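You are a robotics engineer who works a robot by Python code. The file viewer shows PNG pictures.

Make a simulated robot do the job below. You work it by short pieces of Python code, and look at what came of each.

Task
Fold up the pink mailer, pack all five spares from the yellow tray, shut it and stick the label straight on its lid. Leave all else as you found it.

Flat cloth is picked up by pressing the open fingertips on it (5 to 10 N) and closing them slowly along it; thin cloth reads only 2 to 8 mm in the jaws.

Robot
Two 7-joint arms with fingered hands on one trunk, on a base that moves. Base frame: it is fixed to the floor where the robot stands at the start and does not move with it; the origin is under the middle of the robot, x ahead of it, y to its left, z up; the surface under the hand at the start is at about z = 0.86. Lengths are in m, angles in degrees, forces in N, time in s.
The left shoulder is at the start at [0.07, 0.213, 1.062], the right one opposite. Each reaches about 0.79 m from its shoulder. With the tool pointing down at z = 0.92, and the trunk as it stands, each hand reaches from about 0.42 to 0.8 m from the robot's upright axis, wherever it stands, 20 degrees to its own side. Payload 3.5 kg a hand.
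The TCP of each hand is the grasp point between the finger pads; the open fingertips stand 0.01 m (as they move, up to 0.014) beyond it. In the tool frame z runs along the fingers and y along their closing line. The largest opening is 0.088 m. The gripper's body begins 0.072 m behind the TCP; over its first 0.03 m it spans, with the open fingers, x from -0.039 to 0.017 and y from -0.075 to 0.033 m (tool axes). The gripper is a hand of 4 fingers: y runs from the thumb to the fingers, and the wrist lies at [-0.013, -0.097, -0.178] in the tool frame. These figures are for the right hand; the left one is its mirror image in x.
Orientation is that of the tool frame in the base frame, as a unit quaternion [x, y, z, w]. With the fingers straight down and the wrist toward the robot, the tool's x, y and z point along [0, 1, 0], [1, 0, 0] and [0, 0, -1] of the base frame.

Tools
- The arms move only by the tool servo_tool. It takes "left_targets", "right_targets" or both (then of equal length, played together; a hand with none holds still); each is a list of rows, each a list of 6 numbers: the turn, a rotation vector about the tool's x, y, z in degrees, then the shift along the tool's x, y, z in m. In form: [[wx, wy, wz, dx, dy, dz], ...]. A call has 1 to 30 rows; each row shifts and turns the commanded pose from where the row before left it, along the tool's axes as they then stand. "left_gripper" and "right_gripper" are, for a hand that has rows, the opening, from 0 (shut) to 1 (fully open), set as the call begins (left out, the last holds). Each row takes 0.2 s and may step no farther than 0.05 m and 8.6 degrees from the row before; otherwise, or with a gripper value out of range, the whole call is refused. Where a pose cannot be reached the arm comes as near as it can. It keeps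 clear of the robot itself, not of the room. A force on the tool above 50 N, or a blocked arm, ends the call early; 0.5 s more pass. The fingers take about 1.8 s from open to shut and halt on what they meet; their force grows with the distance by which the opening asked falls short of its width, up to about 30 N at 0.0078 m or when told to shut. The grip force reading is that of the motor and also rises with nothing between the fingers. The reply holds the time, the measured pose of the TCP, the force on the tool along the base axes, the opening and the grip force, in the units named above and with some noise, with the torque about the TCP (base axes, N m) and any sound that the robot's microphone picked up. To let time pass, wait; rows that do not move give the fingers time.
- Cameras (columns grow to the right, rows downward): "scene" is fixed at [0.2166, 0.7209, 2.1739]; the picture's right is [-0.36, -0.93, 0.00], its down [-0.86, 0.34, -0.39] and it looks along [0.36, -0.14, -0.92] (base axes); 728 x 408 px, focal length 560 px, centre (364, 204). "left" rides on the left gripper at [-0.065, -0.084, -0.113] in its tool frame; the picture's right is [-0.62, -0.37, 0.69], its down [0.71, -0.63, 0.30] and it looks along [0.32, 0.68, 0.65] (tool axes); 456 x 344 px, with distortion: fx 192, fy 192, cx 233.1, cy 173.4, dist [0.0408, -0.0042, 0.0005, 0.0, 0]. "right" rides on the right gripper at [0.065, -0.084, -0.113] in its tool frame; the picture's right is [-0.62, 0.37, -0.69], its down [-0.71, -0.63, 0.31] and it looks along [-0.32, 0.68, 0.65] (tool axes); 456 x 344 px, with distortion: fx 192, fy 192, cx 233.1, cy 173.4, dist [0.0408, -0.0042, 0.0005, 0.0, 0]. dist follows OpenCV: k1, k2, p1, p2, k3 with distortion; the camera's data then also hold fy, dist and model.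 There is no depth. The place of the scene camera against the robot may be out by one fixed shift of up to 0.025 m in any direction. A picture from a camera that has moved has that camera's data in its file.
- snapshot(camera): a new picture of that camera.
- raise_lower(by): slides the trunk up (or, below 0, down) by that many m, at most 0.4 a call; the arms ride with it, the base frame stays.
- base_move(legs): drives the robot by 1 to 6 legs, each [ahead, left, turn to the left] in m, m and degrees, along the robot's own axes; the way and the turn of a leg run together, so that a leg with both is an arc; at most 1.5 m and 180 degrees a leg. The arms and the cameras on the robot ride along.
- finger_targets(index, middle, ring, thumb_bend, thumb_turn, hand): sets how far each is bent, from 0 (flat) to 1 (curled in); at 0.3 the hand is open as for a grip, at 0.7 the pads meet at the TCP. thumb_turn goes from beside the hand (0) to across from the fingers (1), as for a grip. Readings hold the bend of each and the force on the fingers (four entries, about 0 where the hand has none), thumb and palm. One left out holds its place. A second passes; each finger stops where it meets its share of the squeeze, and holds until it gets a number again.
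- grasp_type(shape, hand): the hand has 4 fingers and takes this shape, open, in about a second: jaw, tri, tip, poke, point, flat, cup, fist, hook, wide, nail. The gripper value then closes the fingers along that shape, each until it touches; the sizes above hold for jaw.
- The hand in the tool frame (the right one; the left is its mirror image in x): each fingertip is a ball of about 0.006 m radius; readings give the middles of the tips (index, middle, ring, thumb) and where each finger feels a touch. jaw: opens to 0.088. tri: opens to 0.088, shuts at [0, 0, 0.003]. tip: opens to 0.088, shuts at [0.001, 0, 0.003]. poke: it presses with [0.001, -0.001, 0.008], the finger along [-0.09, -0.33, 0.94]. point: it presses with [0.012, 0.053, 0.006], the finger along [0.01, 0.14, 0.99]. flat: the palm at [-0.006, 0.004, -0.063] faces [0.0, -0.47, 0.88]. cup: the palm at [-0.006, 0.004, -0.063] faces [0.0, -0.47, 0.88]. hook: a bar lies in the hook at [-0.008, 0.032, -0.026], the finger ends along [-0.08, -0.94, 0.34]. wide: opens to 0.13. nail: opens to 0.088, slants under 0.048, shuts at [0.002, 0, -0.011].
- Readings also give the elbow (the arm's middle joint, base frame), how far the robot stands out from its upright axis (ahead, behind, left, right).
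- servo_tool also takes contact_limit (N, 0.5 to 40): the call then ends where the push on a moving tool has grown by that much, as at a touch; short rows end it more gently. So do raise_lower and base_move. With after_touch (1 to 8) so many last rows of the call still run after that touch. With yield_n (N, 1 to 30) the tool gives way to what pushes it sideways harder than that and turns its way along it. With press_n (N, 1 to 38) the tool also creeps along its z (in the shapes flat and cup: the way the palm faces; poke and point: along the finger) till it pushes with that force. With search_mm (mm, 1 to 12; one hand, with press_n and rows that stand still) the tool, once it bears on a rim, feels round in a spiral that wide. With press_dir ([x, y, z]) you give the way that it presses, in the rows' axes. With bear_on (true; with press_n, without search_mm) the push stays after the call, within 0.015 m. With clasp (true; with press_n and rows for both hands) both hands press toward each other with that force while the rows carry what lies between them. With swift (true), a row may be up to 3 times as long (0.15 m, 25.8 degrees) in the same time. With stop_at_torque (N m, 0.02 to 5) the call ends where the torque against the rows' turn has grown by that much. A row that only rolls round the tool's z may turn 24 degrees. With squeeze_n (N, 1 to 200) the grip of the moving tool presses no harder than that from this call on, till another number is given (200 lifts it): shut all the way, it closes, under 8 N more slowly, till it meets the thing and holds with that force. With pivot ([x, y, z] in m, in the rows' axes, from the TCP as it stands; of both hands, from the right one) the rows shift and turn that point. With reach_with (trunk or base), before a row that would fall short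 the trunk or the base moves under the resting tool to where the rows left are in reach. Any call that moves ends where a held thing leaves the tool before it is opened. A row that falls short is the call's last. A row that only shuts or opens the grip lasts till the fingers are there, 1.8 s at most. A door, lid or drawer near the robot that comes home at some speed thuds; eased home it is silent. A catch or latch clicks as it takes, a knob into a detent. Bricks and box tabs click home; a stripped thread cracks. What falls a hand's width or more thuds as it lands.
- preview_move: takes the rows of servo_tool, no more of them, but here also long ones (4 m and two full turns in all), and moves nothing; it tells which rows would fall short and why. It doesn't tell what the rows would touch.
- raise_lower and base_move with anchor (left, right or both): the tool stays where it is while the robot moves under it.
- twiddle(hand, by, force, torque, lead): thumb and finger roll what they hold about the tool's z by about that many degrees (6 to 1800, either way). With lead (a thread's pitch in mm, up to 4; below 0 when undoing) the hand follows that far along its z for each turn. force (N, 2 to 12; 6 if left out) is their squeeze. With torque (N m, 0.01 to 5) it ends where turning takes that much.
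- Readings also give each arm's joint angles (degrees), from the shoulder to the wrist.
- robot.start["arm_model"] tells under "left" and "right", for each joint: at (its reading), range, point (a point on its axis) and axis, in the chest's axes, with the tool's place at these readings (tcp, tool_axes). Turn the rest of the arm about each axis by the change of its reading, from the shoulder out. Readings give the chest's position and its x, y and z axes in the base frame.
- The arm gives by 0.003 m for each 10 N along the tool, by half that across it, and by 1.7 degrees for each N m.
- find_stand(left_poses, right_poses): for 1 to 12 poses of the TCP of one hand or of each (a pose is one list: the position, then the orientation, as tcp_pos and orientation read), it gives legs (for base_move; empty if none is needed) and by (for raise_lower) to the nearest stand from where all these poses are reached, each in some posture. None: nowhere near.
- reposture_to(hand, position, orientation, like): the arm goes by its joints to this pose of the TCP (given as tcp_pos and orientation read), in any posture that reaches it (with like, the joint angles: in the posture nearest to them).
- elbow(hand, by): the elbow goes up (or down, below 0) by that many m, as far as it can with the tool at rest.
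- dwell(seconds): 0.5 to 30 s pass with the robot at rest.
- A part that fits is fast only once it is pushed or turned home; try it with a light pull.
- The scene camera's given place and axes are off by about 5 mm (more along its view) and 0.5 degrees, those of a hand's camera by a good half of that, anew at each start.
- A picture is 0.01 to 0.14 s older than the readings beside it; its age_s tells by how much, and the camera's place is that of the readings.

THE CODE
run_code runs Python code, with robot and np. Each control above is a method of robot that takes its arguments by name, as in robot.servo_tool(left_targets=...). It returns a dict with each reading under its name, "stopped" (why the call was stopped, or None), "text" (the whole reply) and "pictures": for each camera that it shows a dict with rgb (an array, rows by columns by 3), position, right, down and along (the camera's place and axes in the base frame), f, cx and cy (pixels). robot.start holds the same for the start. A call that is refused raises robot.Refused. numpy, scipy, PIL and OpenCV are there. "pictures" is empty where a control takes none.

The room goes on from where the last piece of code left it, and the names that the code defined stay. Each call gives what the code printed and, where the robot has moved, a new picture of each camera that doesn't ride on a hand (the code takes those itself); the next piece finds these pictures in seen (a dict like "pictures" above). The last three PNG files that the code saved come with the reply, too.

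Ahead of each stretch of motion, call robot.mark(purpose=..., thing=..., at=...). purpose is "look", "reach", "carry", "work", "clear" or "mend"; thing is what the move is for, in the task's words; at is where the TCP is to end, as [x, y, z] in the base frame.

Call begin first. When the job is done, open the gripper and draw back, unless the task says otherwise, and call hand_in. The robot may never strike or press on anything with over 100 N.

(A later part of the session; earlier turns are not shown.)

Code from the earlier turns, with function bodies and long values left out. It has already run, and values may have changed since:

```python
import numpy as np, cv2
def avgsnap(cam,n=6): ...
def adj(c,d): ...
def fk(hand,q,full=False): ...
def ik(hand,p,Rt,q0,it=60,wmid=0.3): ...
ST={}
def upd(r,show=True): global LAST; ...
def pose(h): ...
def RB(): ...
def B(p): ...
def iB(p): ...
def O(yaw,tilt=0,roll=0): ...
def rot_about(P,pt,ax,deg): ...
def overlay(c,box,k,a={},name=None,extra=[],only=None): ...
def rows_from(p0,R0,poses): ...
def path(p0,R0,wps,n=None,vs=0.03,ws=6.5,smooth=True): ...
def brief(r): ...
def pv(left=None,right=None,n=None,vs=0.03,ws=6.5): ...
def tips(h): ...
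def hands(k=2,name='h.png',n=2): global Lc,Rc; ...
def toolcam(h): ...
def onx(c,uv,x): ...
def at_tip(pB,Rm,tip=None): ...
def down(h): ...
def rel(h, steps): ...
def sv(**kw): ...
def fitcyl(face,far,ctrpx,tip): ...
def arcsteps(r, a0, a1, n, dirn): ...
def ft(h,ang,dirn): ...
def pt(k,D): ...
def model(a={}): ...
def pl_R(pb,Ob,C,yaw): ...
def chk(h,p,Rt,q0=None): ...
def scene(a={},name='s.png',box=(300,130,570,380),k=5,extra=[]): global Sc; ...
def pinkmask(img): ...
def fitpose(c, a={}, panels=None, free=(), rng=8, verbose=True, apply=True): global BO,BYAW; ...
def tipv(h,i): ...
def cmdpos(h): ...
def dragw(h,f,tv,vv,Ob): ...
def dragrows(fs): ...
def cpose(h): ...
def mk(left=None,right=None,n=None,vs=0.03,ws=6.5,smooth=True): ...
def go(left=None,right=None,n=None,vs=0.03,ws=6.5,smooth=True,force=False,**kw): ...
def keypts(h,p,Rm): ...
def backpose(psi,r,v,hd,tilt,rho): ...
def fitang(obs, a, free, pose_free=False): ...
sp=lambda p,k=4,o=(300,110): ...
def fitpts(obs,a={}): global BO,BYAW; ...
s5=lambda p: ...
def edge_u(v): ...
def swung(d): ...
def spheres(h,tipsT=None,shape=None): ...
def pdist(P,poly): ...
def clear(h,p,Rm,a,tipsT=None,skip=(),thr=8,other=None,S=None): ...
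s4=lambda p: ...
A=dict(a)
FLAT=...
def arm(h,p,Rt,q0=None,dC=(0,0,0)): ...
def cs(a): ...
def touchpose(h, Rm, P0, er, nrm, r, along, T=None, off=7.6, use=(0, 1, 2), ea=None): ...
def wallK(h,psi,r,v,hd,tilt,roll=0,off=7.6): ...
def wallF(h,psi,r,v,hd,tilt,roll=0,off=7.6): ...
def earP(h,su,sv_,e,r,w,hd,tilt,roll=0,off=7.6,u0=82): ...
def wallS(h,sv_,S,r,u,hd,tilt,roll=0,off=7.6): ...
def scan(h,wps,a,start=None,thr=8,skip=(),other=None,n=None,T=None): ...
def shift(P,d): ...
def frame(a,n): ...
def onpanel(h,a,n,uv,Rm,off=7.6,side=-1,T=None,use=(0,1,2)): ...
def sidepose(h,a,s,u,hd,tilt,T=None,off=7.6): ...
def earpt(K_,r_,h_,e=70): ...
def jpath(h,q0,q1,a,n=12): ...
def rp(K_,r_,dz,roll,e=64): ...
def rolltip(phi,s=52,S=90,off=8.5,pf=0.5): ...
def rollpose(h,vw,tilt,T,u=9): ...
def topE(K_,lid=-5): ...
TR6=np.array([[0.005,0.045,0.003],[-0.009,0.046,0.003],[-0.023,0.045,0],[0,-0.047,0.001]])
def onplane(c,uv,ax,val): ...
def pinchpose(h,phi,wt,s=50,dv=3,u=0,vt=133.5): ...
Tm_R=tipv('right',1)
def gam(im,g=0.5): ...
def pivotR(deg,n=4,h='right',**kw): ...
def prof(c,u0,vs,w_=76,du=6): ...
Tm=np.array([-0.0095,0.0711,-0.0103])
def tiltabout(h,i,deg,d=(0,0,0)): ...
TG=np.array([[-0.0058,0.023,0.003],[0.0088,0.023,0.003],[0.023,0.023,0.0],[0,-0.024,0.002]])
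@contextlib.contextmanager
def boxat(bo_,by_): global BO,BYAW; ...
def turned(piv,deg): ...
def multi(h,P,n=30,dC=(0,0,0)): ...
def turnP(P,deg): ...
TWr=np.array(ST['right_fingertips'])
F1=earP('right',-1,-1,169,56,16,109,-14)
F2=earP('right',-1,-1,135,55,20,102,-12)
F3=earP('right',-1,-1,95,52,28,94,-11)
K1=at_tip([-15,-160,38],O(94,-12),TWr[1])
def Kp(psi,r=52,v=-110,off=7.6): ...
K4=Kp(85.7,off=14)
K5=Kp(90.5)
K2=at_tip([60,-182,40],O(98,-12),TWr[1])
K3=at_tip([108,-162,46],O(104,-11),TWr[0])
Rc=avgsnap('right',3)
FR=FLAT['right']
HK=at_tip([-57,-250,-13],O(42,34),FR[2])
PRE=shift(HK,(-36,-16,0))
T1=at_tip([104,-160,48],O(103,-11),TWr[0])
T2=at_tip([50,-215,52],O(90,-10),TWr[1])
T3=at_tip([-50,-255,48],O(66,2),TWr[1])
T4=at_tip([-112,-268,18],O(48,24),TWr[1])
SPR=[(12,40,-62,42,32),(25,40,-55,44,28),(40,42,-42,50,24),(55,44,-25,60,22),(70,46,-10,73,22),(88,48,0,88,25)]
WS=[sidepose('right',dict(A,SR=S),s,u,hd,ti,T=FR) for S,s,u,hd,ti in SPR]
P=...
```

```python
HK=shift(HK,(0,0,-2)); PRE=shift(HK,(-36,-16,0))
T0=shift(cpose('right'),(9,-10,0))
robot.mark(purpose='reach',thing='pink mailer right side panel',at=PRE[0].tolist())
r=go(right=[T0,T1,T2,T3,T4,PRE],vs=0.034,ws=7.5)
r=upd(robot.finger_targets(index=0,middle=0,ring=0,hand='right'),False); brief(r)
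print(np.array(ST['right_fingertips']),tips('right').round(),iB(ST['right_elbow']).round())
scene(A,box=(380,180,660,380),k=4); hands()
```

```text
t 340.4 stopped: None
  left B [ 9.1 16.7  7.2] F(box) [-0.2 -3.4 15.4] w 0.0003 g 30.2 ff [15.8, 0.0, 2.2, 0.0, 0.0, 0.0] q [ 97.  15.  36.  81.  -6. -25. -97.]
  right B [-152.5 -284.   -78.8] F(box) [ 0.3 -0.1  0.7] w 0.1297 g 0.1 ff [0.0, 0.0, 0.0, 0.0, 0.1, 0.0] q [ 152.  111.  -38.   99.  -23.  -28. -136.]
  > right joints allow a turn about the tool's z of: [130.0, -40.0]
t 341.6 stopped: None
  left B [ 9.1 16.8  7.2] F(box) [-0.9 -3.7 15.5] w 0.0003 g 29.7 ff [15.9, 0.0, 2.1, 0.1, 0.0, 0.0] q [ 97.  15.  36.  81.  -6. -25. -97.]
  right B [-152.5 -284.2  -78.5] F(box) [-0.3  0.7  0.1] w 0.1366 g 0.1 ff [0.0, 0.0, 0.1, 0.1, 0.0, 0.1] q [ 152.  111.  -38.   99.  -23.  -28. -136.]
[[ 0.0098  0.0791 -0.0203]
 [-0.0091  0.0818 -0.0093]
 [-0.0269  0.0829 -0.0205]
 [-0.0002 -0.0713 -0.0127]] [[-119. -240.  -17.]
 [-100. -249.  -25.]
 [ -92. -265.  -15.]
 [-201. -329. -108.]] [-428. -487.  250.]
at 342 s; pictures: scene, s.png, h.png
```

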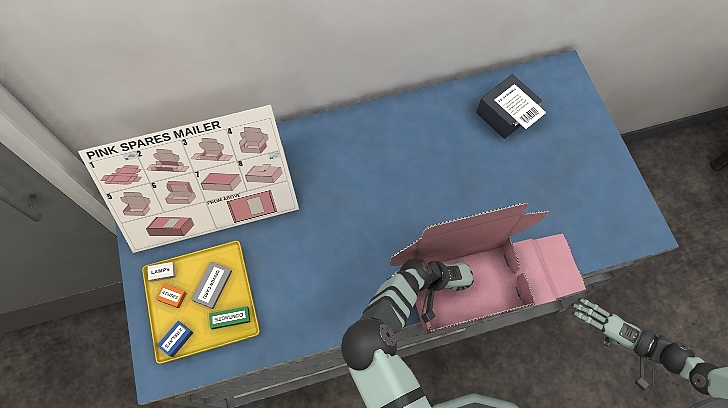

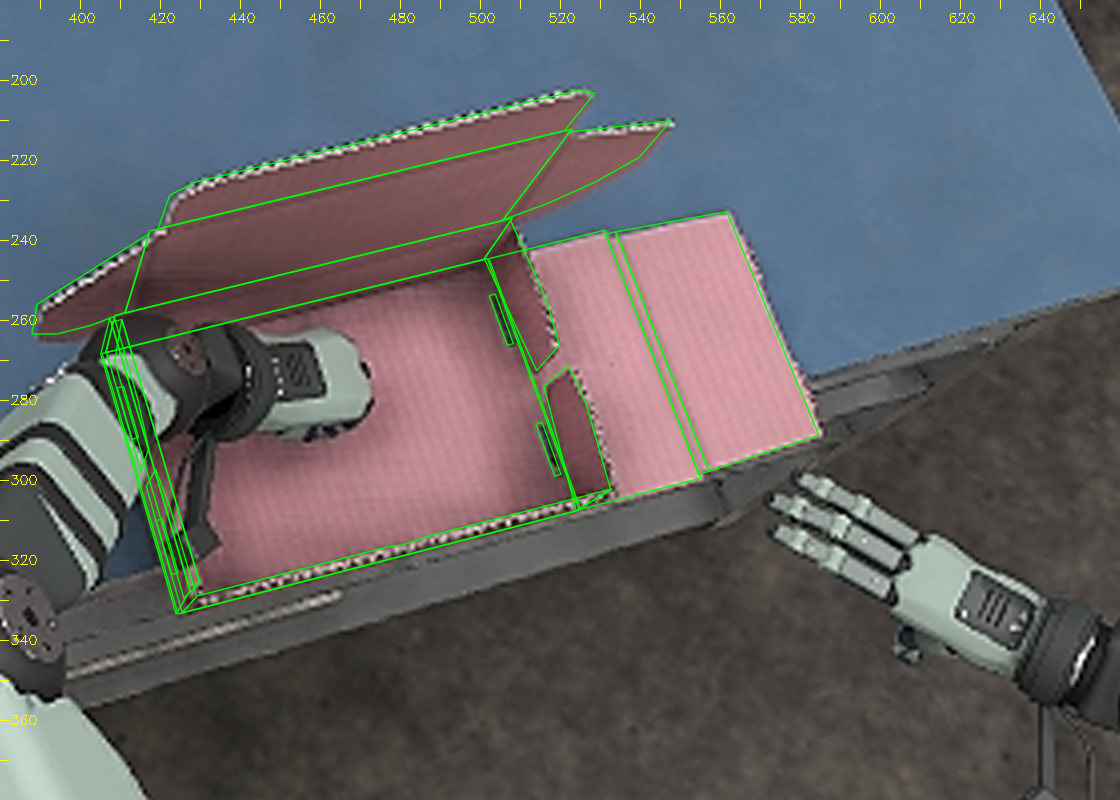

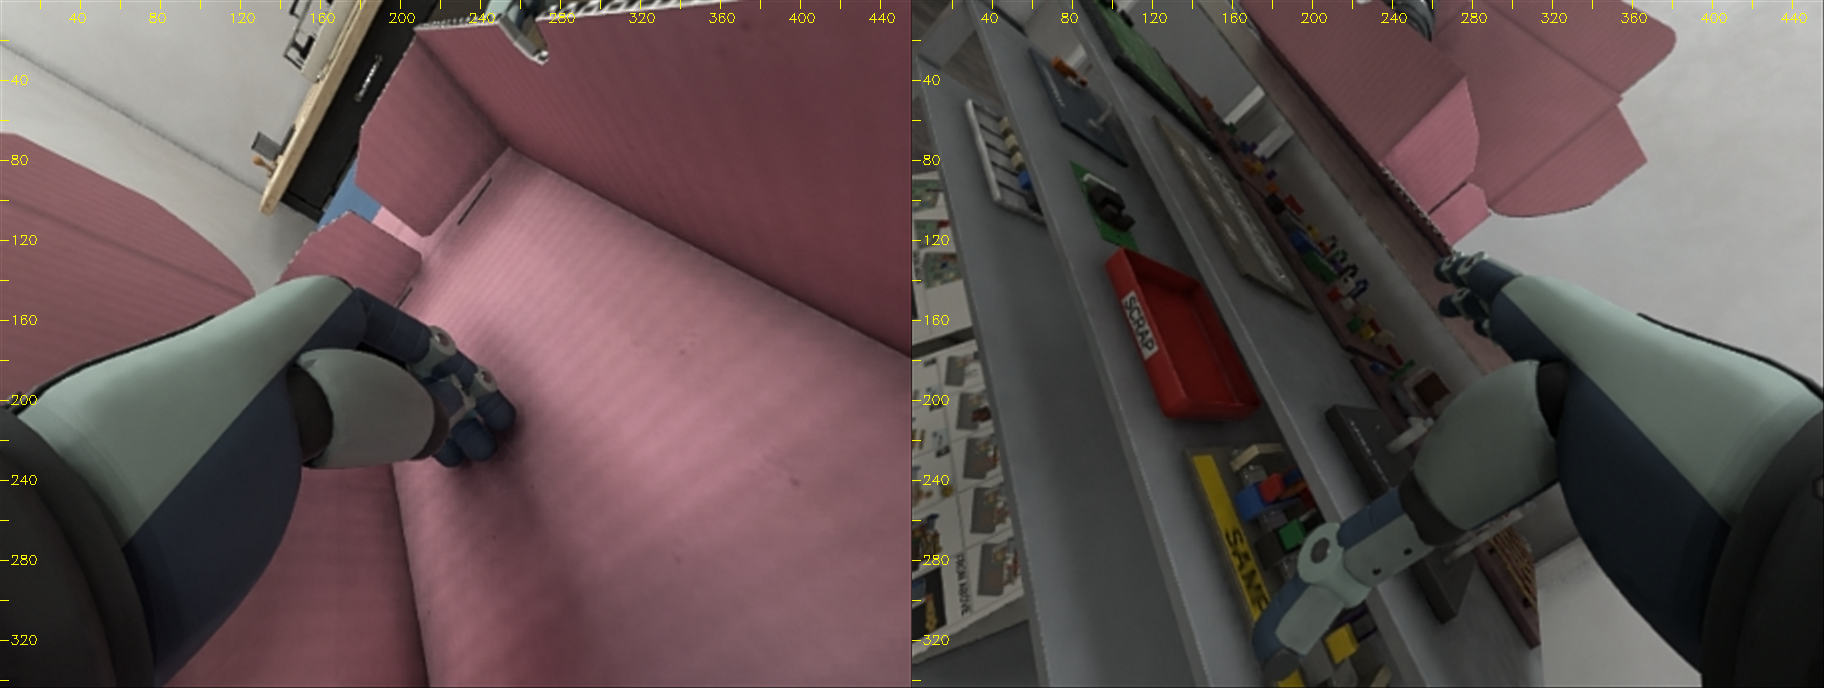

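```python
TR=np.array(ST['right_fingertips'])
WRoll=[rollpose('right',rolltip(ph),33,Tm,u=-5) for ph in (0,25,50,80)]
PPs=[pinchpose('right',ph,wt,u=-10) for ph,wt in ((100,50),(130,48),(155,46),(178,45))]
print([(np.round(iB(p[0][0])),round(p[1],2),round(p[2])) for p in PPs])
for n_,w in (('lift',[HK]+WS),('all',[HK]+WS+WRoll+[p[0] for p in PPs])):
    P=path(*cpose('right'),w,29,0.04,8,False)
    print(n_,robot.preview_move(right_targets=rows_from(*cpose('right'),P))['text'])
q=None
for P in [HK]+WS+WRoll+[p[0] for p in PPs]:
    q,e,er,mg,Pt=arm('right',*P,q0=q); print(q.round(),round(e*1e3),round(mg),Pt[3].round())
```

```text
[(array([ -10., -106.,   67.]), 0.42, 25), (array([ -10., -108.,   53.]), 0.32, 5), (array([ -10., -115.,   44.]), 0.22, -14), (array([ -10., -123.,   38.]), 0.12, -38)]
lift right hand would fall short: row 18, 19, 20, 21, 22, 23, 24, 25, 26, 27, 28, 29 (row 18: joint 1 at its end (1 is at the shoulder); short by 0.008 m and 2.0 degrees; another posture of the arm reaches the last pose; with reach_with the robot looks for a place from which the rows are in reach)
right fingertips at the last pose, as now bent (base frame): [[0.382, 0.22, 0.993], [0.402, 0.223, 0.985], [0.419, 0.216, 0.994], [0.369, 0.087, 0.923]]
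all right hand would fall short: row 8, 9, 10, 11, 12, 13, 14, 15, 16, 17, 18, 19, 20, 21, 22, 23, 24, 25, 26, 27, 28, 29 (row 8: joint 1 at its end (1 is at the shoulder); short by 0.015 m and 5.0 degrees; another posture of the arm reaches the last pose; with reach_with the robot looks for a place from which the rows are in reach)
right fingertips at the last pose, as now bent (base frame): [[0.393, 0.319, 0.867], [0.412, 0.311, 0.858], [0.43, 0.315, 0.866], [0.387, 0.195, 0.955]]
[ 154.  118.  -27.   99.   -8.  -24. -141.] 0 16 [-435. -477.  223.]
[ 148.  112.  -18.  103.   -6.  -22. -136.] 0 22 [-431. -493.  255.]
[ 144.  105.  -10.  110.   -3.  -17. -131.] 0 26 [-416. -506.  288.]
[ 147.  100.   -4.  112.    8.  -17. -127.] 0 23 [-395. -512.  311.]
[ 170.  111.   -5.  107.   42.  -19. -135.] 23 0 [-382. -496.  259.]
[ 170.  119.   -5.  103.   70.  -21. -141.] 176 0 [-390. -477.  221.]
[ 170.  125.   -9.  101.   84.  -27. -144.] 279 0 [-395. -459.  194.]
[ 170.  129.   -8.   98.   84.  -32. -147.] 268 0 [-398. -449.  181.]
[ 170.  132.   -8.  101.   84.  -28. -143.] 269 0 [-401. -436.  166.]
[ 170.  137.   -8.  101.   84.  -24. -143.] 269 0 [-404. -421.  151.]
[ 170.  141.   -9.   99.   84.  -19. -147.] 270 0 [-407. -404.  137.]
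[ 170.  142.  -11.  109.   84.  -12. -131.] 294 0 [-408. -398.  133.]
[170. 144. -21. 121.  84.  -5. -95.] 360 0 [-411. -388.  126.]
[170. 147. -33. 118.  84. -16. -59.] 431 0 [-417. -369.  114.]
[170. 147. -55. 107.  84. -36. -36.] 507 0 [-425. -363.  111.]
at 342 s; pictures: scene
```

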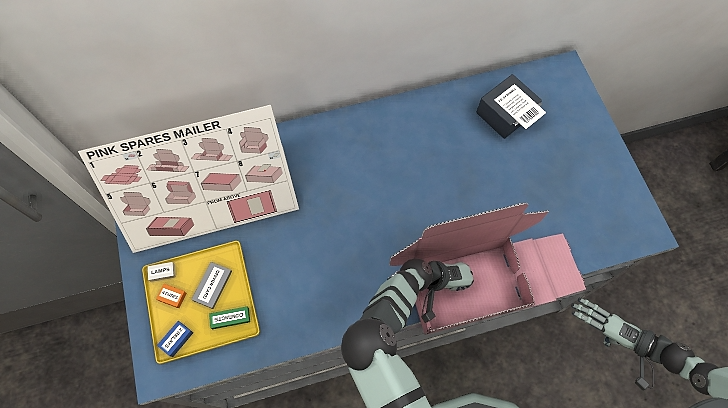

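```python
C=np.array(ST['chest position']); Ax=np.array(ST['chest axes']).T
def armpts(h,q):
    C=np.array(ST['chest position']); Ax=np.array(ST['chest axes']).T
    T,Rc_,pts,axs=fk(h,q,True); return iB(C+pts@Ax.T)
for q2_ in (90,):
    E0=armpts('right',[140,q2_,-20,100,0,0,0])[3]; print('E0',E0.round(),armpts('right',[60,q2_,60,100,0,0,0])[3].round())
Pq=armpts('right',ST['right_joint angles']); Lf=np.linalg.norm(Pq[5]-Pq[3]); print(Pq.round(),Lf)
wr=lambda P:iB(P[0]+P[1]@np.array([-0.013,-0.097,-0.178]))
for n_,P in [('T3',T3),('T4',T4),('PRE',PRE),('HK',HK)]+[(s[0],P) for s,P in zip(SPR,WS)]: print(n_,wr(P).round(),round(np.linalg.norm(wr(P)-E0)-Lf))
def selfmotion(h,P,q0,step,n):
    q=np.array(q0,float); out=[]
    C=np.array(ST['chest position']); Ax=np.array(ST['chest axes']).T; prev=None
    for i in range(n):
        T,Rc_,pts,axs=fk(h,q,True); J=np.vstack([np.cross(axs,T-pts).T,axs.T]); nv=np.linalg.svd(J)[2][-1]
        if prev is None:
            if (armpts(h,q+nv)[3,2]-armpts(h,q)[3,2])*step<0: nv=-nv
        elif nv@prev<0: nv=-nv
        prev=nv; q,e,er,mg=ik(h,(P[0]-C)@Ax,Ax.T@P[1],q+nv*abs(step),it=8,wmid=0)
        if mg<1: break
        out.append((q.copy(),armpts(h,q)[3]))
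    return out
for nm_,P in (('HK',HK),('25',WS[1]),('40',WS[2])):
    q=arm('right',*P)[0]; print(nm_)
    for q_,E in selfmotion('right',P,q,6,36)[::4]: print('  ',q_.round(),E.round())
```

```text
E0 [-377. -516.  345.] [-377. -516.  345.]
[[-404. -154.  371.]
 [-402. -222.  371.]
 [-414. -305.  343.]
 [-429. -492.  251.]
 [-333. -434.   58.]
 [-278. -416.   14.]
 [-240. -380.   -4.]] 291.128976465663
T3 [-116. -415.  210.] 19
T4 [-257. -435.  103.] -9
PRE [-278. -413.   15.] 68
HK [-242. -397.   15.] 85
12 [-227. -418.   56.] 49
25 [-208. -417.   99.] 23
40 [-172. -415.  145.] 13
55 [-121. -411.  178.] 32
70 [ -64. -400.  198.] 73
88 [  -3. -374.  199.] 134
HK
   [ 156.  117.  -31.   99.  -11.  -24. -139.] [-429. -480.  227.]
   [ 166.  112.  -48.   98.  -22.  -23. -134.] [-404. -488.  240.]
25
   [ 146.  102.  -16.  110.   -7.  -17. -129.] [-407. -509.  296.]
   [ 159.   98.  -33.  109.  -14.  -17. -126.] [-389. -512.  310.]
40
   [ 149.   97.   -9.  112.    5.  -17. -125.] [-388. -513.  320.]
   [ 162.   93.  -26.  112.   -1.  -17. -123.] [-376. -515.  334.]
at 342 s; pictures: none, as the robot has not moved
```

```python
def liftpath(SPx): return [sidepose('right',dict(A,SR=S),s,u,hd,ti,T=FR) for S,s,u,hd,ti in SPx]
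def tryv(SPx,n=None):
    w=[HK]+liftpath(SPx); P=path(*cpose('right'),w,n,0.02,5,False)[:30]
    t=robot.preview_move(right_targets=rows_from(*cpose('right'),P))['text'].split('\n')[0]
    return len(P),t[:110],[round(np.linalg.norm(wr(p)-E0)-Lf) for p in w]
for t25,t40,t55 in ((22,14,12),(18,10,8),(14,4,2)):
    for h25,h40,h55 in ((36,36,44),(44,46,55),(50,58,66)):
        SPx=[(12,40,-62,42,28),(25,42,-58,h25,t25),(40,46,-50,h40,t40),(55,48,-35,h55,t55),(70,46,-15,70,16),(88,48,0,88,25)]
        print((t25,t40,t55),(h25,h40,h55),tryv(SPx))
```

```text
(22, 14, 12) (36, 36, 44) (20, 'every row is in reach', [85, 38, 3, -18, -6, 59, 134])
(22, 14, 12) (44, 46, 55) (18, 'every row is in reach', [85, 38, 7, -12, 8, 59, 134])
(22, 14, 12) (50, 58, 66) (17, 'every row is in reach', [85, 38, 13, 6, 30, 59, 134])
(18, 10, 8) (36, 36, 44) (21, 'every row is in reach', [85, 38, -4, -19, -4, 59, 134])
(18, 10, 8) (44, 46, 55) (18, 'every row is in reach', [85, 38, 0, -13, 10, 59, 134])
(18, 10, 8) (50, 58, 66) (18, 'every row is in reach', [85, 38, 6, 4, 31, 59, 134])
(14, 4, 2) (36, 36, 44) (22, 'every row is in reach', [85, 38, -9, -17, 3, 59, 134])
(14, 4, 2) (44, 46, 55) (20, 'every row is in reach', [85, 38, -6, -11, 16, 59, 134])
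(14, 4, 2) (50, 58, 66) (20, 'every row is in reach', [85, 38, 1, 6, 36, 59, 134])
at 342 s; pictures: scene
```

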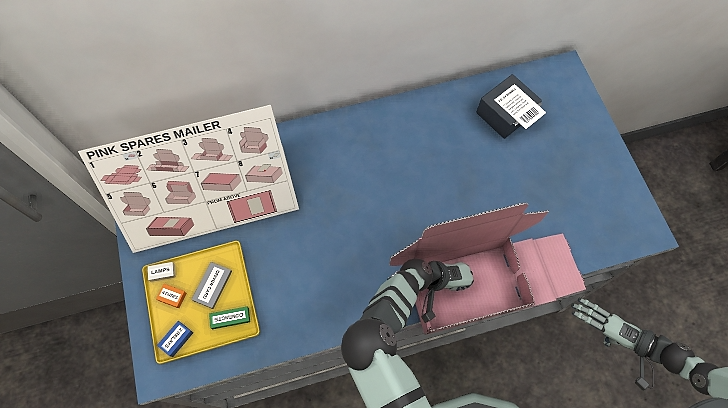

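```python
for SPx in ([(12,40,-62,42,29),(25,42,-58,42,22),(40,46,-50,42,14),(55,48,-35,52,12),(70,46,-15,70,16),(88,48,0,88,25)],):
    print(tryv(SPx))
    for sp_,P in zip(SPx,liftpath(SPx)): print(sp_,iB(P[0]+FR@P[1].T).round().tolist(),clear('right',*P,dict(A,SR=sp_[0]),tipsT=FR,thr=8,other=('left',)+pose('left')))
w=[HK]+liftpath(SPx)+WRoll+[p[0] for p in PPs[:3]]
P=path(*cpose('right'),w,30,0.04,8,False); print(robot.preview_move(right_targets=rows_from(*cpose('right'),P))['text'])
```

```text
(18, 'every row is in reach', [85, 40, 5, -16, 3, 59, 134])
(12, 40, -62, 42, 29) [[-68.0, -243.0, 17.0], [-49.0, -253.0, 16.0], [-42.0, -272.0, 17.0], [-153.0, -331.0, -67.0]] {'IR:f0': 0, 'IR:f1': -2, 'IR:f2': 2}
(25, 42, -58, 42, 22) [[-59.0, -241.0, 45.0], [-41.0, -251.0, 43.0], [-34.0, -270.0, 46.0], [-151.0, -336.0, -23.0]] {'IR:f0': 1, 'IR:f1': 3}
(40, 46, -50, 42, 14) [[-50.0, -229.0, 77.0], [-31.0, -239.0, 73.0], [-25.0, -258.0, 77.0], [-148.0, -329.0, 27.0]] {'IR:f0': 1, 'IR:f1': 7}
(55, 48, -35, 52, 12) [[-36.0, -207.0, 103.0], [-16.0, -214.0, 99.0], [-6.0, -231.0, 103.0], [-116.0, -324.0, 58.0]] {'IR:f0': 1}
(70, 46, -15, 70, 16) [[-23.0, -178.0, 120.0], [-2.0, -178.0, 116.0], [13.0, -191.0, 120.0], [-62.0, -310.0, 65.0]] {'IR:f0': 1, 'IR:f1': 2}
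(88, 48, 0, 88, 25) [[-18.0, -145.0, 132.0], [2.0, -138.0, 130.0], [20.0, -147.0, 133.0], [-14.0, -273.0, 57.0]] {'IR:f0': 8, 'IR:f1': 1}
every row is in reach
right fingertips at the last pose, as now bent (base frame): [[0.396, 0.334, 0.907], [0.414, 0.331, 0.896], [0.433, 0.331, 0.906], [0.385, 0.185, 0.936]]
at 342 s; pictures: scene
```

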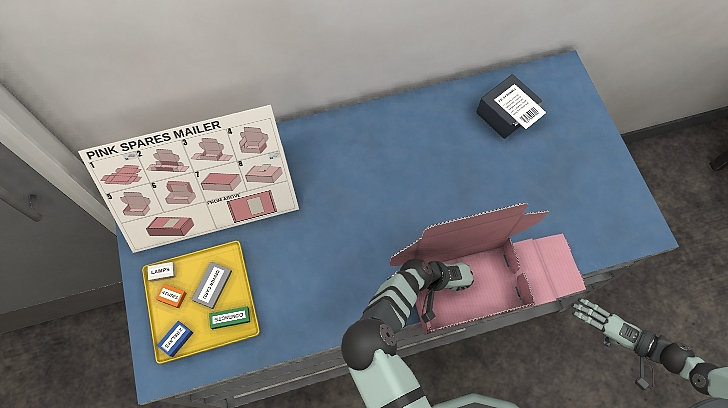

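```python
WS=liftpath(SPx)
robot.mark(purpose='reach',thing='pink mailer right side panel',at=HK[0].tolist())
r=go(right=[HK],n=4,smooth=False); print(tips('right').round())
if r['stopped'] is None and np.linalg.norm(ST['right_ft_force'])<4:
    robot.mark(purpose='work',thing='pink mailer right side panel',at=WS[2][0].tolist())
    r=go(right=WS[:3],vs=0.016,ws=4); print(tips('right').round(),iB(ST['right_elbow']).round())
scene(dict(A,SR=40),box=(380,180,660,380),k=4); hands()
```

```text
t 342.8 stopped: None
  left B [ 9.1 16.7  7.2] F(box) [-0.5 -3.6 14.9] w 0.0003 g 30.1 ff [15.6, 0.1, 2.2, 0.0, 0.0, 0.0] q [ 97.  15.  36.  81.  -6. -25. -97.]
  right B [-117.  -266.6  -79.3] F(box) [ 0.  -0.3 -0.8] w 0.1366 g 0.1 ff [0.1, 0.1, 0.0, 0.0, 0.1, 0.0] q [ 160.  114.  -38.   98.  -16.  -24. -137.]
  > right joints allow a turn about the tool's z of: [130.0, -30.0]
[[ -83. -223.  -18.]
 [ -63. -229.  -17.]
 [ -56. -248.  -16.]
 [-166. -311. -109.]]
t 345.1 stopped: None
  left B [ 9.1 16.7  7.2] F(box) [-0.9 -3.2 15.2] w 0.0003 g 29.8 ff [15.4, 0.0, 2.6, 0.0, 0.0, 0.0] q [ 97.  15.  36.  81.  -6. -25. -97.]
  right B [ -99.1 -286.2   36.2] F(box) [ 0.4 -0.5 -0.2] w 0.141 g 0.6 ff [1.0, 0.1, 0.1, 0.0, 0.1, 0.0] q [ 151.   75.  -26.  125.  -15.    1. -110.]
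  > right joints allow a turn about the tool's z of: [60.0, -140.0]
[[ -51. -226.   81.]
 [ -32. -237.   73.]
 [ -25. -256.   76.]
 [-153. -335.   31.]] [-336. -505.  417.]
at 346 s; pictures: scene, s.png, h.png
```

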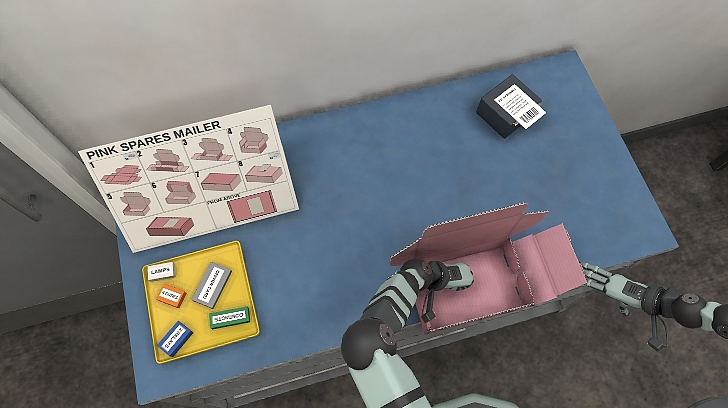

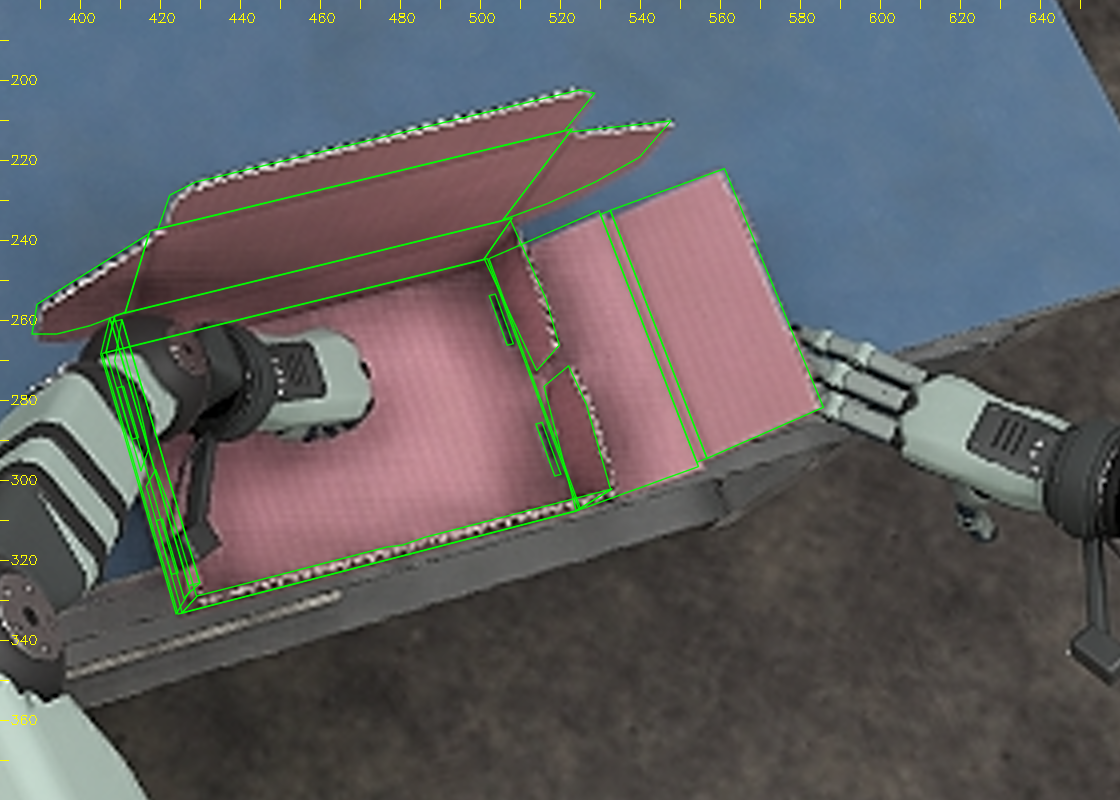

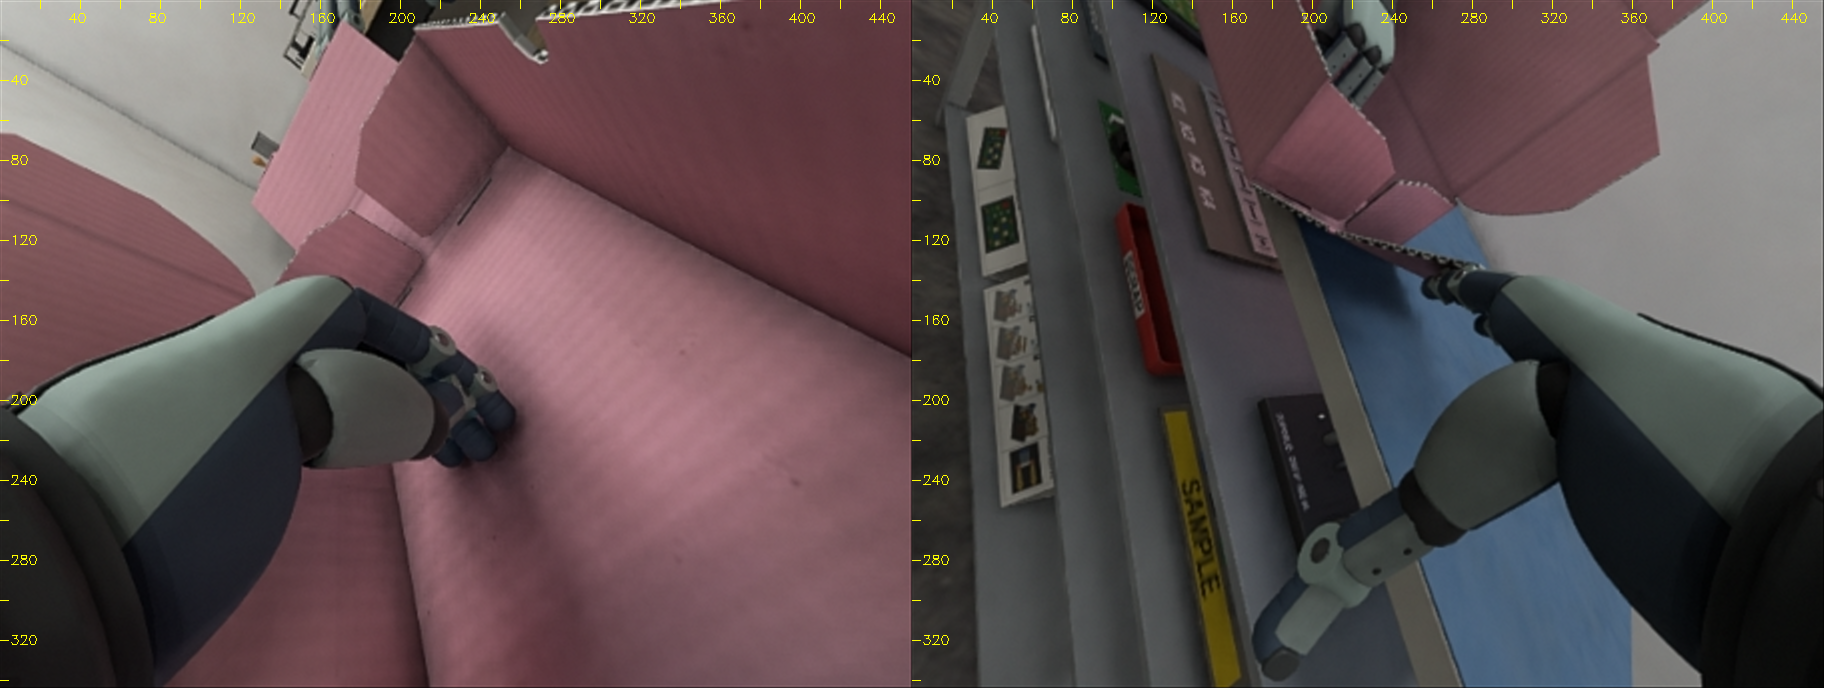

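```python
robot.mark(purpose='work',thing='pink mailer right side wall',at=WS[-1][0].tolist())
r=go(right=WS[3:],vs=0.018,ws=5); print(tips('right').round(),iB(ST['right_elbow']).round())
A.update(SR=88,eKR=89,eFR=89)
scene(A,box=(380,180,660,380),k=4); hands()
```

```text
t 348.5 stopped: None
  left B [ 9.1 16.8  7.1] F(box) [-0.5 -3.2 13.7] w 0.0003 g 30.4 ff [15.5, 0.0, 2.5, 0.1, 0.1, 0.1] q [ 97.  15.  36.  82.  -6. -25. -97.]
  right B [ -10.4 -208.8   81.3] F(box) [-0.3 -0.8 -0.1] w 0.1365 g 0.5 ff [0.0, 0.8, 0.0, 0.0, 0.1, 0.0] q [ 108.   52.   23.   90.  -22.  -49. -106.]
  > right joints allow a turn about the tool's z of: [330.0, -120.0]
[[ -18. -144.  134.]
 [  -0. -136.  133.]
 [  19. -143.  135.]
 [ -13. -279.   63.]] [-205. -440.  407.]
at 349 s; pictures: scene, s.png, h.png
```

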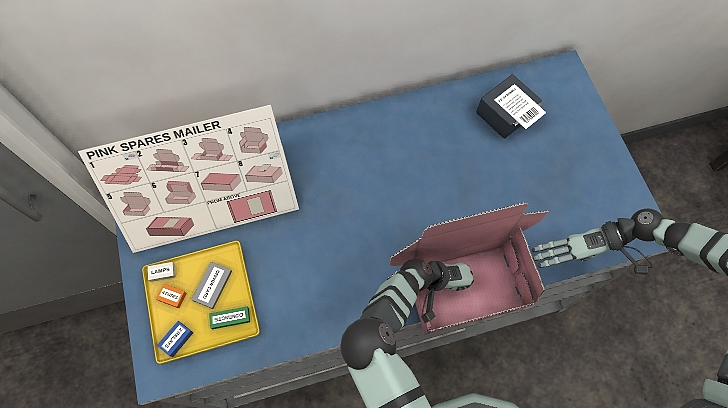

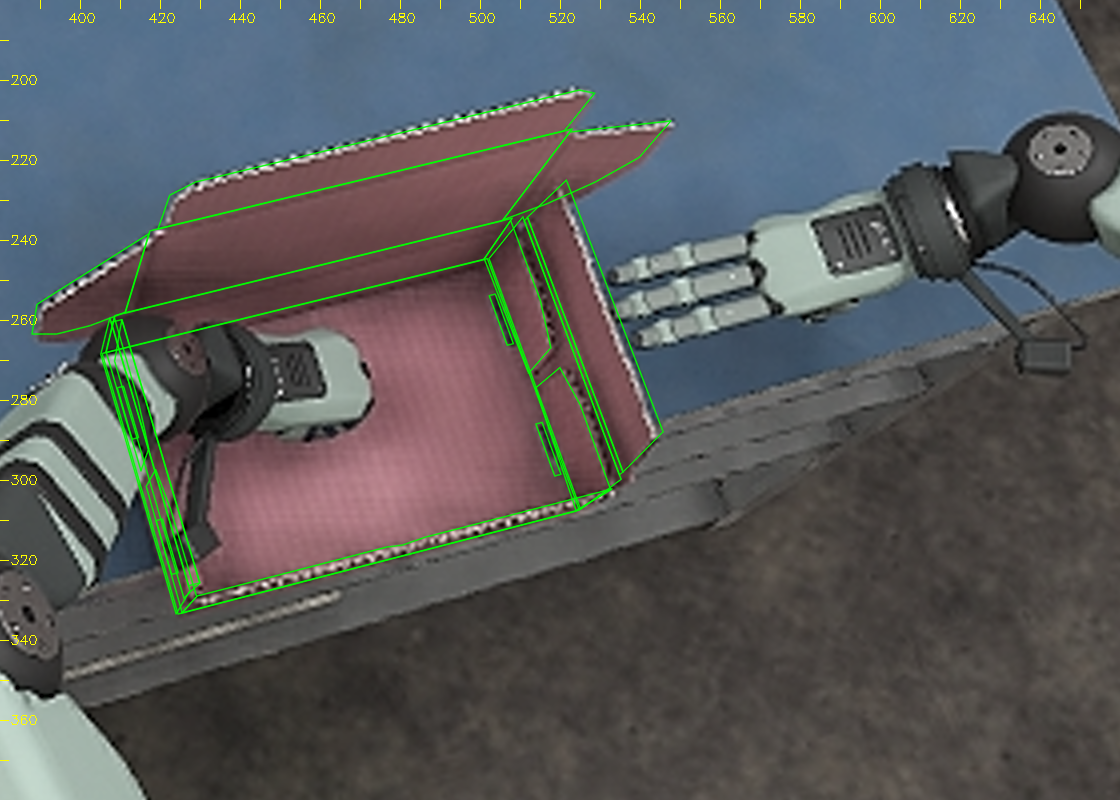

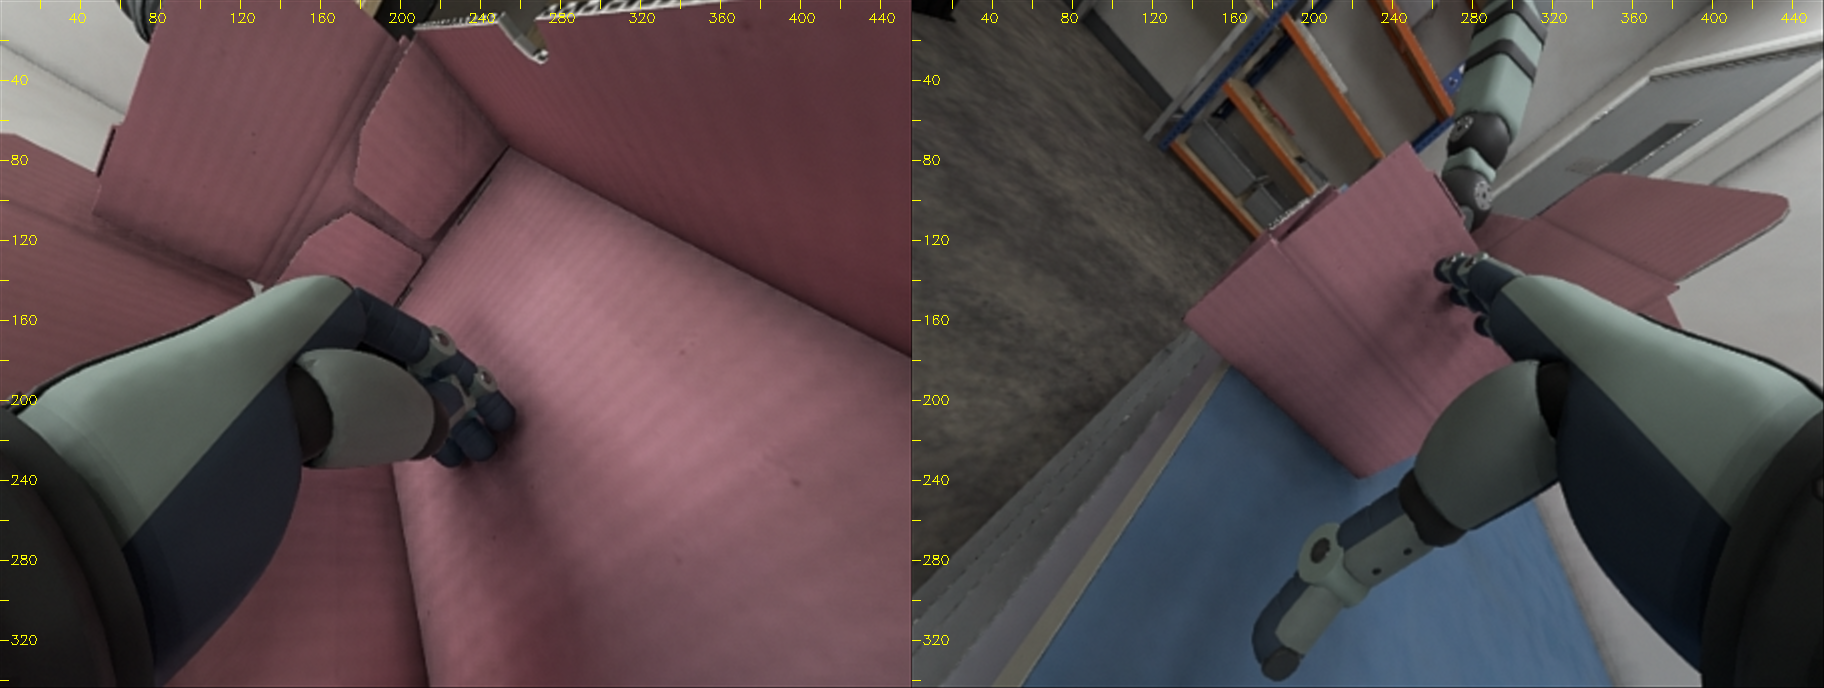

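```python
print(TR6,Tm_R,TG if 'TG' in globals() else None)
def tipsg(g,h='right'):
    y=0.0063+0.0648*g; z=0.003+0.006*g-0.0193*g*g
    T=np.array([[0.0055,y,z-0.001],[-0.009,y,z],[-0.023,y,z-0.003],[0,-y,z-0.001-0.002*g]]); return T*([1,1,1] if h=='right' else [-1,1,1])
print(tipsg(0.55))
T55=tipsg(0.55); UR=-4
for ph in (20,45,65,82):
    P=rollpose('right',rolltip(ph),33,T55[1],u=UR+9); a=dict(A,SR=90,pR=ph/2,IR=ph/2)
    print(ph,iB(P[0]+T55@P[1].T).round().tolist(),clear('right',*P,a,tipsT=T55,other=('left',)+pose('left')))
for ph,wt,s in ((100,48,50),(125,44,50),(148,38,52),(165,32,54),(178,26,54)):
    P,g,ti=pinchpose('right',ph,wt,s=s,u=UR); a=dict(A,SR=90,pR=min(63,ph/2),IR=ph-min(63,ph/2)); T=tipsg(g)
    print(ph,round(g,2),round(ti),iB(P[0]+T@P[1].T).round().tolist(),clear('right',*P,a,tipsT=T,other=('left',)+pose('left')))
```

```text
[[ 0.005  0.045  0.003]
 [-0.009  0.046  0.003]
 [-0.023  0.045  0.   ]
 [ 0.    -0.047  0.001]] [-0.0095  0.0711 -0.0103] [[-0.0058  0.023   0.003 ]
 [ 0.0088  0.023   0.003 ]
 [ 0.023   0.023   0.    ]
 [ 0.     -0.024   0.002 ]]
[[ 0.0055  0.0419 -0.0005]
 [-0.009   0.0419  0.0005]
 [-0.023   0.0419 -0.0025]
 [ 0.     -0.0419 -0.0016]]
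20 [[-10.0, -116.0, 136.0], [5.0, -115.0, 135.0], [19.0, -117.0, 137.0], [-4.0, -187.0, 91.0]] {'IR:f0': 2, 'IR:f1': 1, 'IR:f2': 4}
45 [[-10.0, -93.0, 126.0], [5.0, -93.0, 125.0], [19.0, -94.0, 128.0], [-4.0, -164.0, 81.0]] {'IR:f0': 2, 'IR:f1': 1, 'IR:f2': 4}
65 [[-10.0, -80.0, 113.0], [5.0, -79.0, 112.0], [19.0, -81.0, 114.0], [-4.0, -150.0, 68.0]] {'IR:f0': 2, 'IR:f1': 1, 'IR:f2': 4}
82 [[-10.0, -72.0, 98.0], [5.0, -71.0, 97.0], [19.0, -73.0, 100.0], [-4.0, -143.0, 53.0]] {'IR:f0': 2, 'IR:f1': 1, 'IR:f2': 4}
100 0.42 27 [[-9.0, -76.0, 81.0], [5.0, -75.0, 80.0], [19.0, -76.0, 82.0], [-4.0, -136.0, 51.0]] {'eFR:th': 6, 'SR:th': 3, 'IR:f0': 1, 'IR:f1': 0, 'IR:f2': 2}
125 0.35 13 [[-9.0, -79.0, 58.0], [5.0, -79.0, 57.0], [19.0, -80.0, 60.0], [-4.0, -136.0, 46.0]] {'eFR:th': 5, 'eKR:th': 8, 'SR:th': 2, 'IR:f0': -1, 'IR:f1': -2, 'IR:f2': 0}
148 0.25 0 [[-10.0, -90.0, 39.0], [5.0, -90.0, 38.0], [19.0, -90.0, 41.0], [-4.0, -135.0, 39.0]] {'eFR:th': 4, 'eKR:th': 8, 'SR:th': 2, 'IR:f0': -3, 'IR:f1': -3, 'IR:f2': -2}
165 0.16 -8 [[-10.0, -102.0, 28.0], [5.0, -102.0, 27.0], [19.0, -102.0, 30.0], [-4.0, -135.0, 33.0]] {'eFR:th': 4, 'eKR:th': 8, 'SR:th': 2, 'IR:f0': -3, 'IR:f1': -3, 'IR:f2': -2}
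178 0.07 -7 [[-9.0, -114.0, 24.0], [5.0, -114.0, 23.0], [19.0, -113.0, 26.0], [-4.0, -136.0, 27.0]] {'eFR:f0': 3, 'eFR:f1': 8, 'eFR:th': 5, 'eKR:f1': 3, 'eKR:f2': 3, 'eKR:th': 8, 'SR:f0': 5, 'SR:f1': 5, 'SR:f2': 6, 'SR:th': 2, 'IR:f0': -2, 'IR:f1': -3, 'IR:f2': -2}
at 349 s; pictures: none, as the robot has not moved
```

```python
WRl=[rollpose('right',rolltip(ph),ti,T55[1],u=UR+9) for ph,ti in ((15,29),(40,33),(62,33),(82,32))]
robot.mark(purpose='work',thing='pink mailer right inner wall',at=WRl[-1][0].tolist())
r=go(right=WRl,n=14,right_gripper=0.55); print(ST['right_shape'],np.array(ST['right_fingertips']),tips('right').round())
scene(dict(A,SR=89,pR=41,IR=41),box=(420,190,640,340),k=6); hands()
```

```text
t 351.7 stopped: None
  left B [ 9.1 16.8  7.1] F(box) [-0.8 -3.4 15. ] w 0.0003 g 30.1 ff [15.4, 0.1, 2.6, 0.0, 0.0, 0.0] q [ 97.  15.  36.  82.  -6. -25. -97.]
  right B [  -2.9 -106.6   75.7] F(box) [-0.4  0.5  1.4] w 0.0709 g 0.0 ff [0.6, 1.3, 0.1, 0.0, 0.0, 0.1] q [  97.   44.   34.   89.  -29.  -41. -102.]
  > right joints allow a turn about the tool's z of: [330.0, -130.0]
wide [[ 0.0044  0.042   0.0028]
 [-0.009   0.0436  0.0035]
 [-0.0236  0.0418  0.    ]
 [-0.0007 -0.0424  0.0024]] [[  -7.  -70.   96.]
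 [   6.  -68.   96.]
 [  21.  -71.   98.]
 [  -2. -141.   51.]]
at 352 s; pictures: scene, s.png, h.png
```

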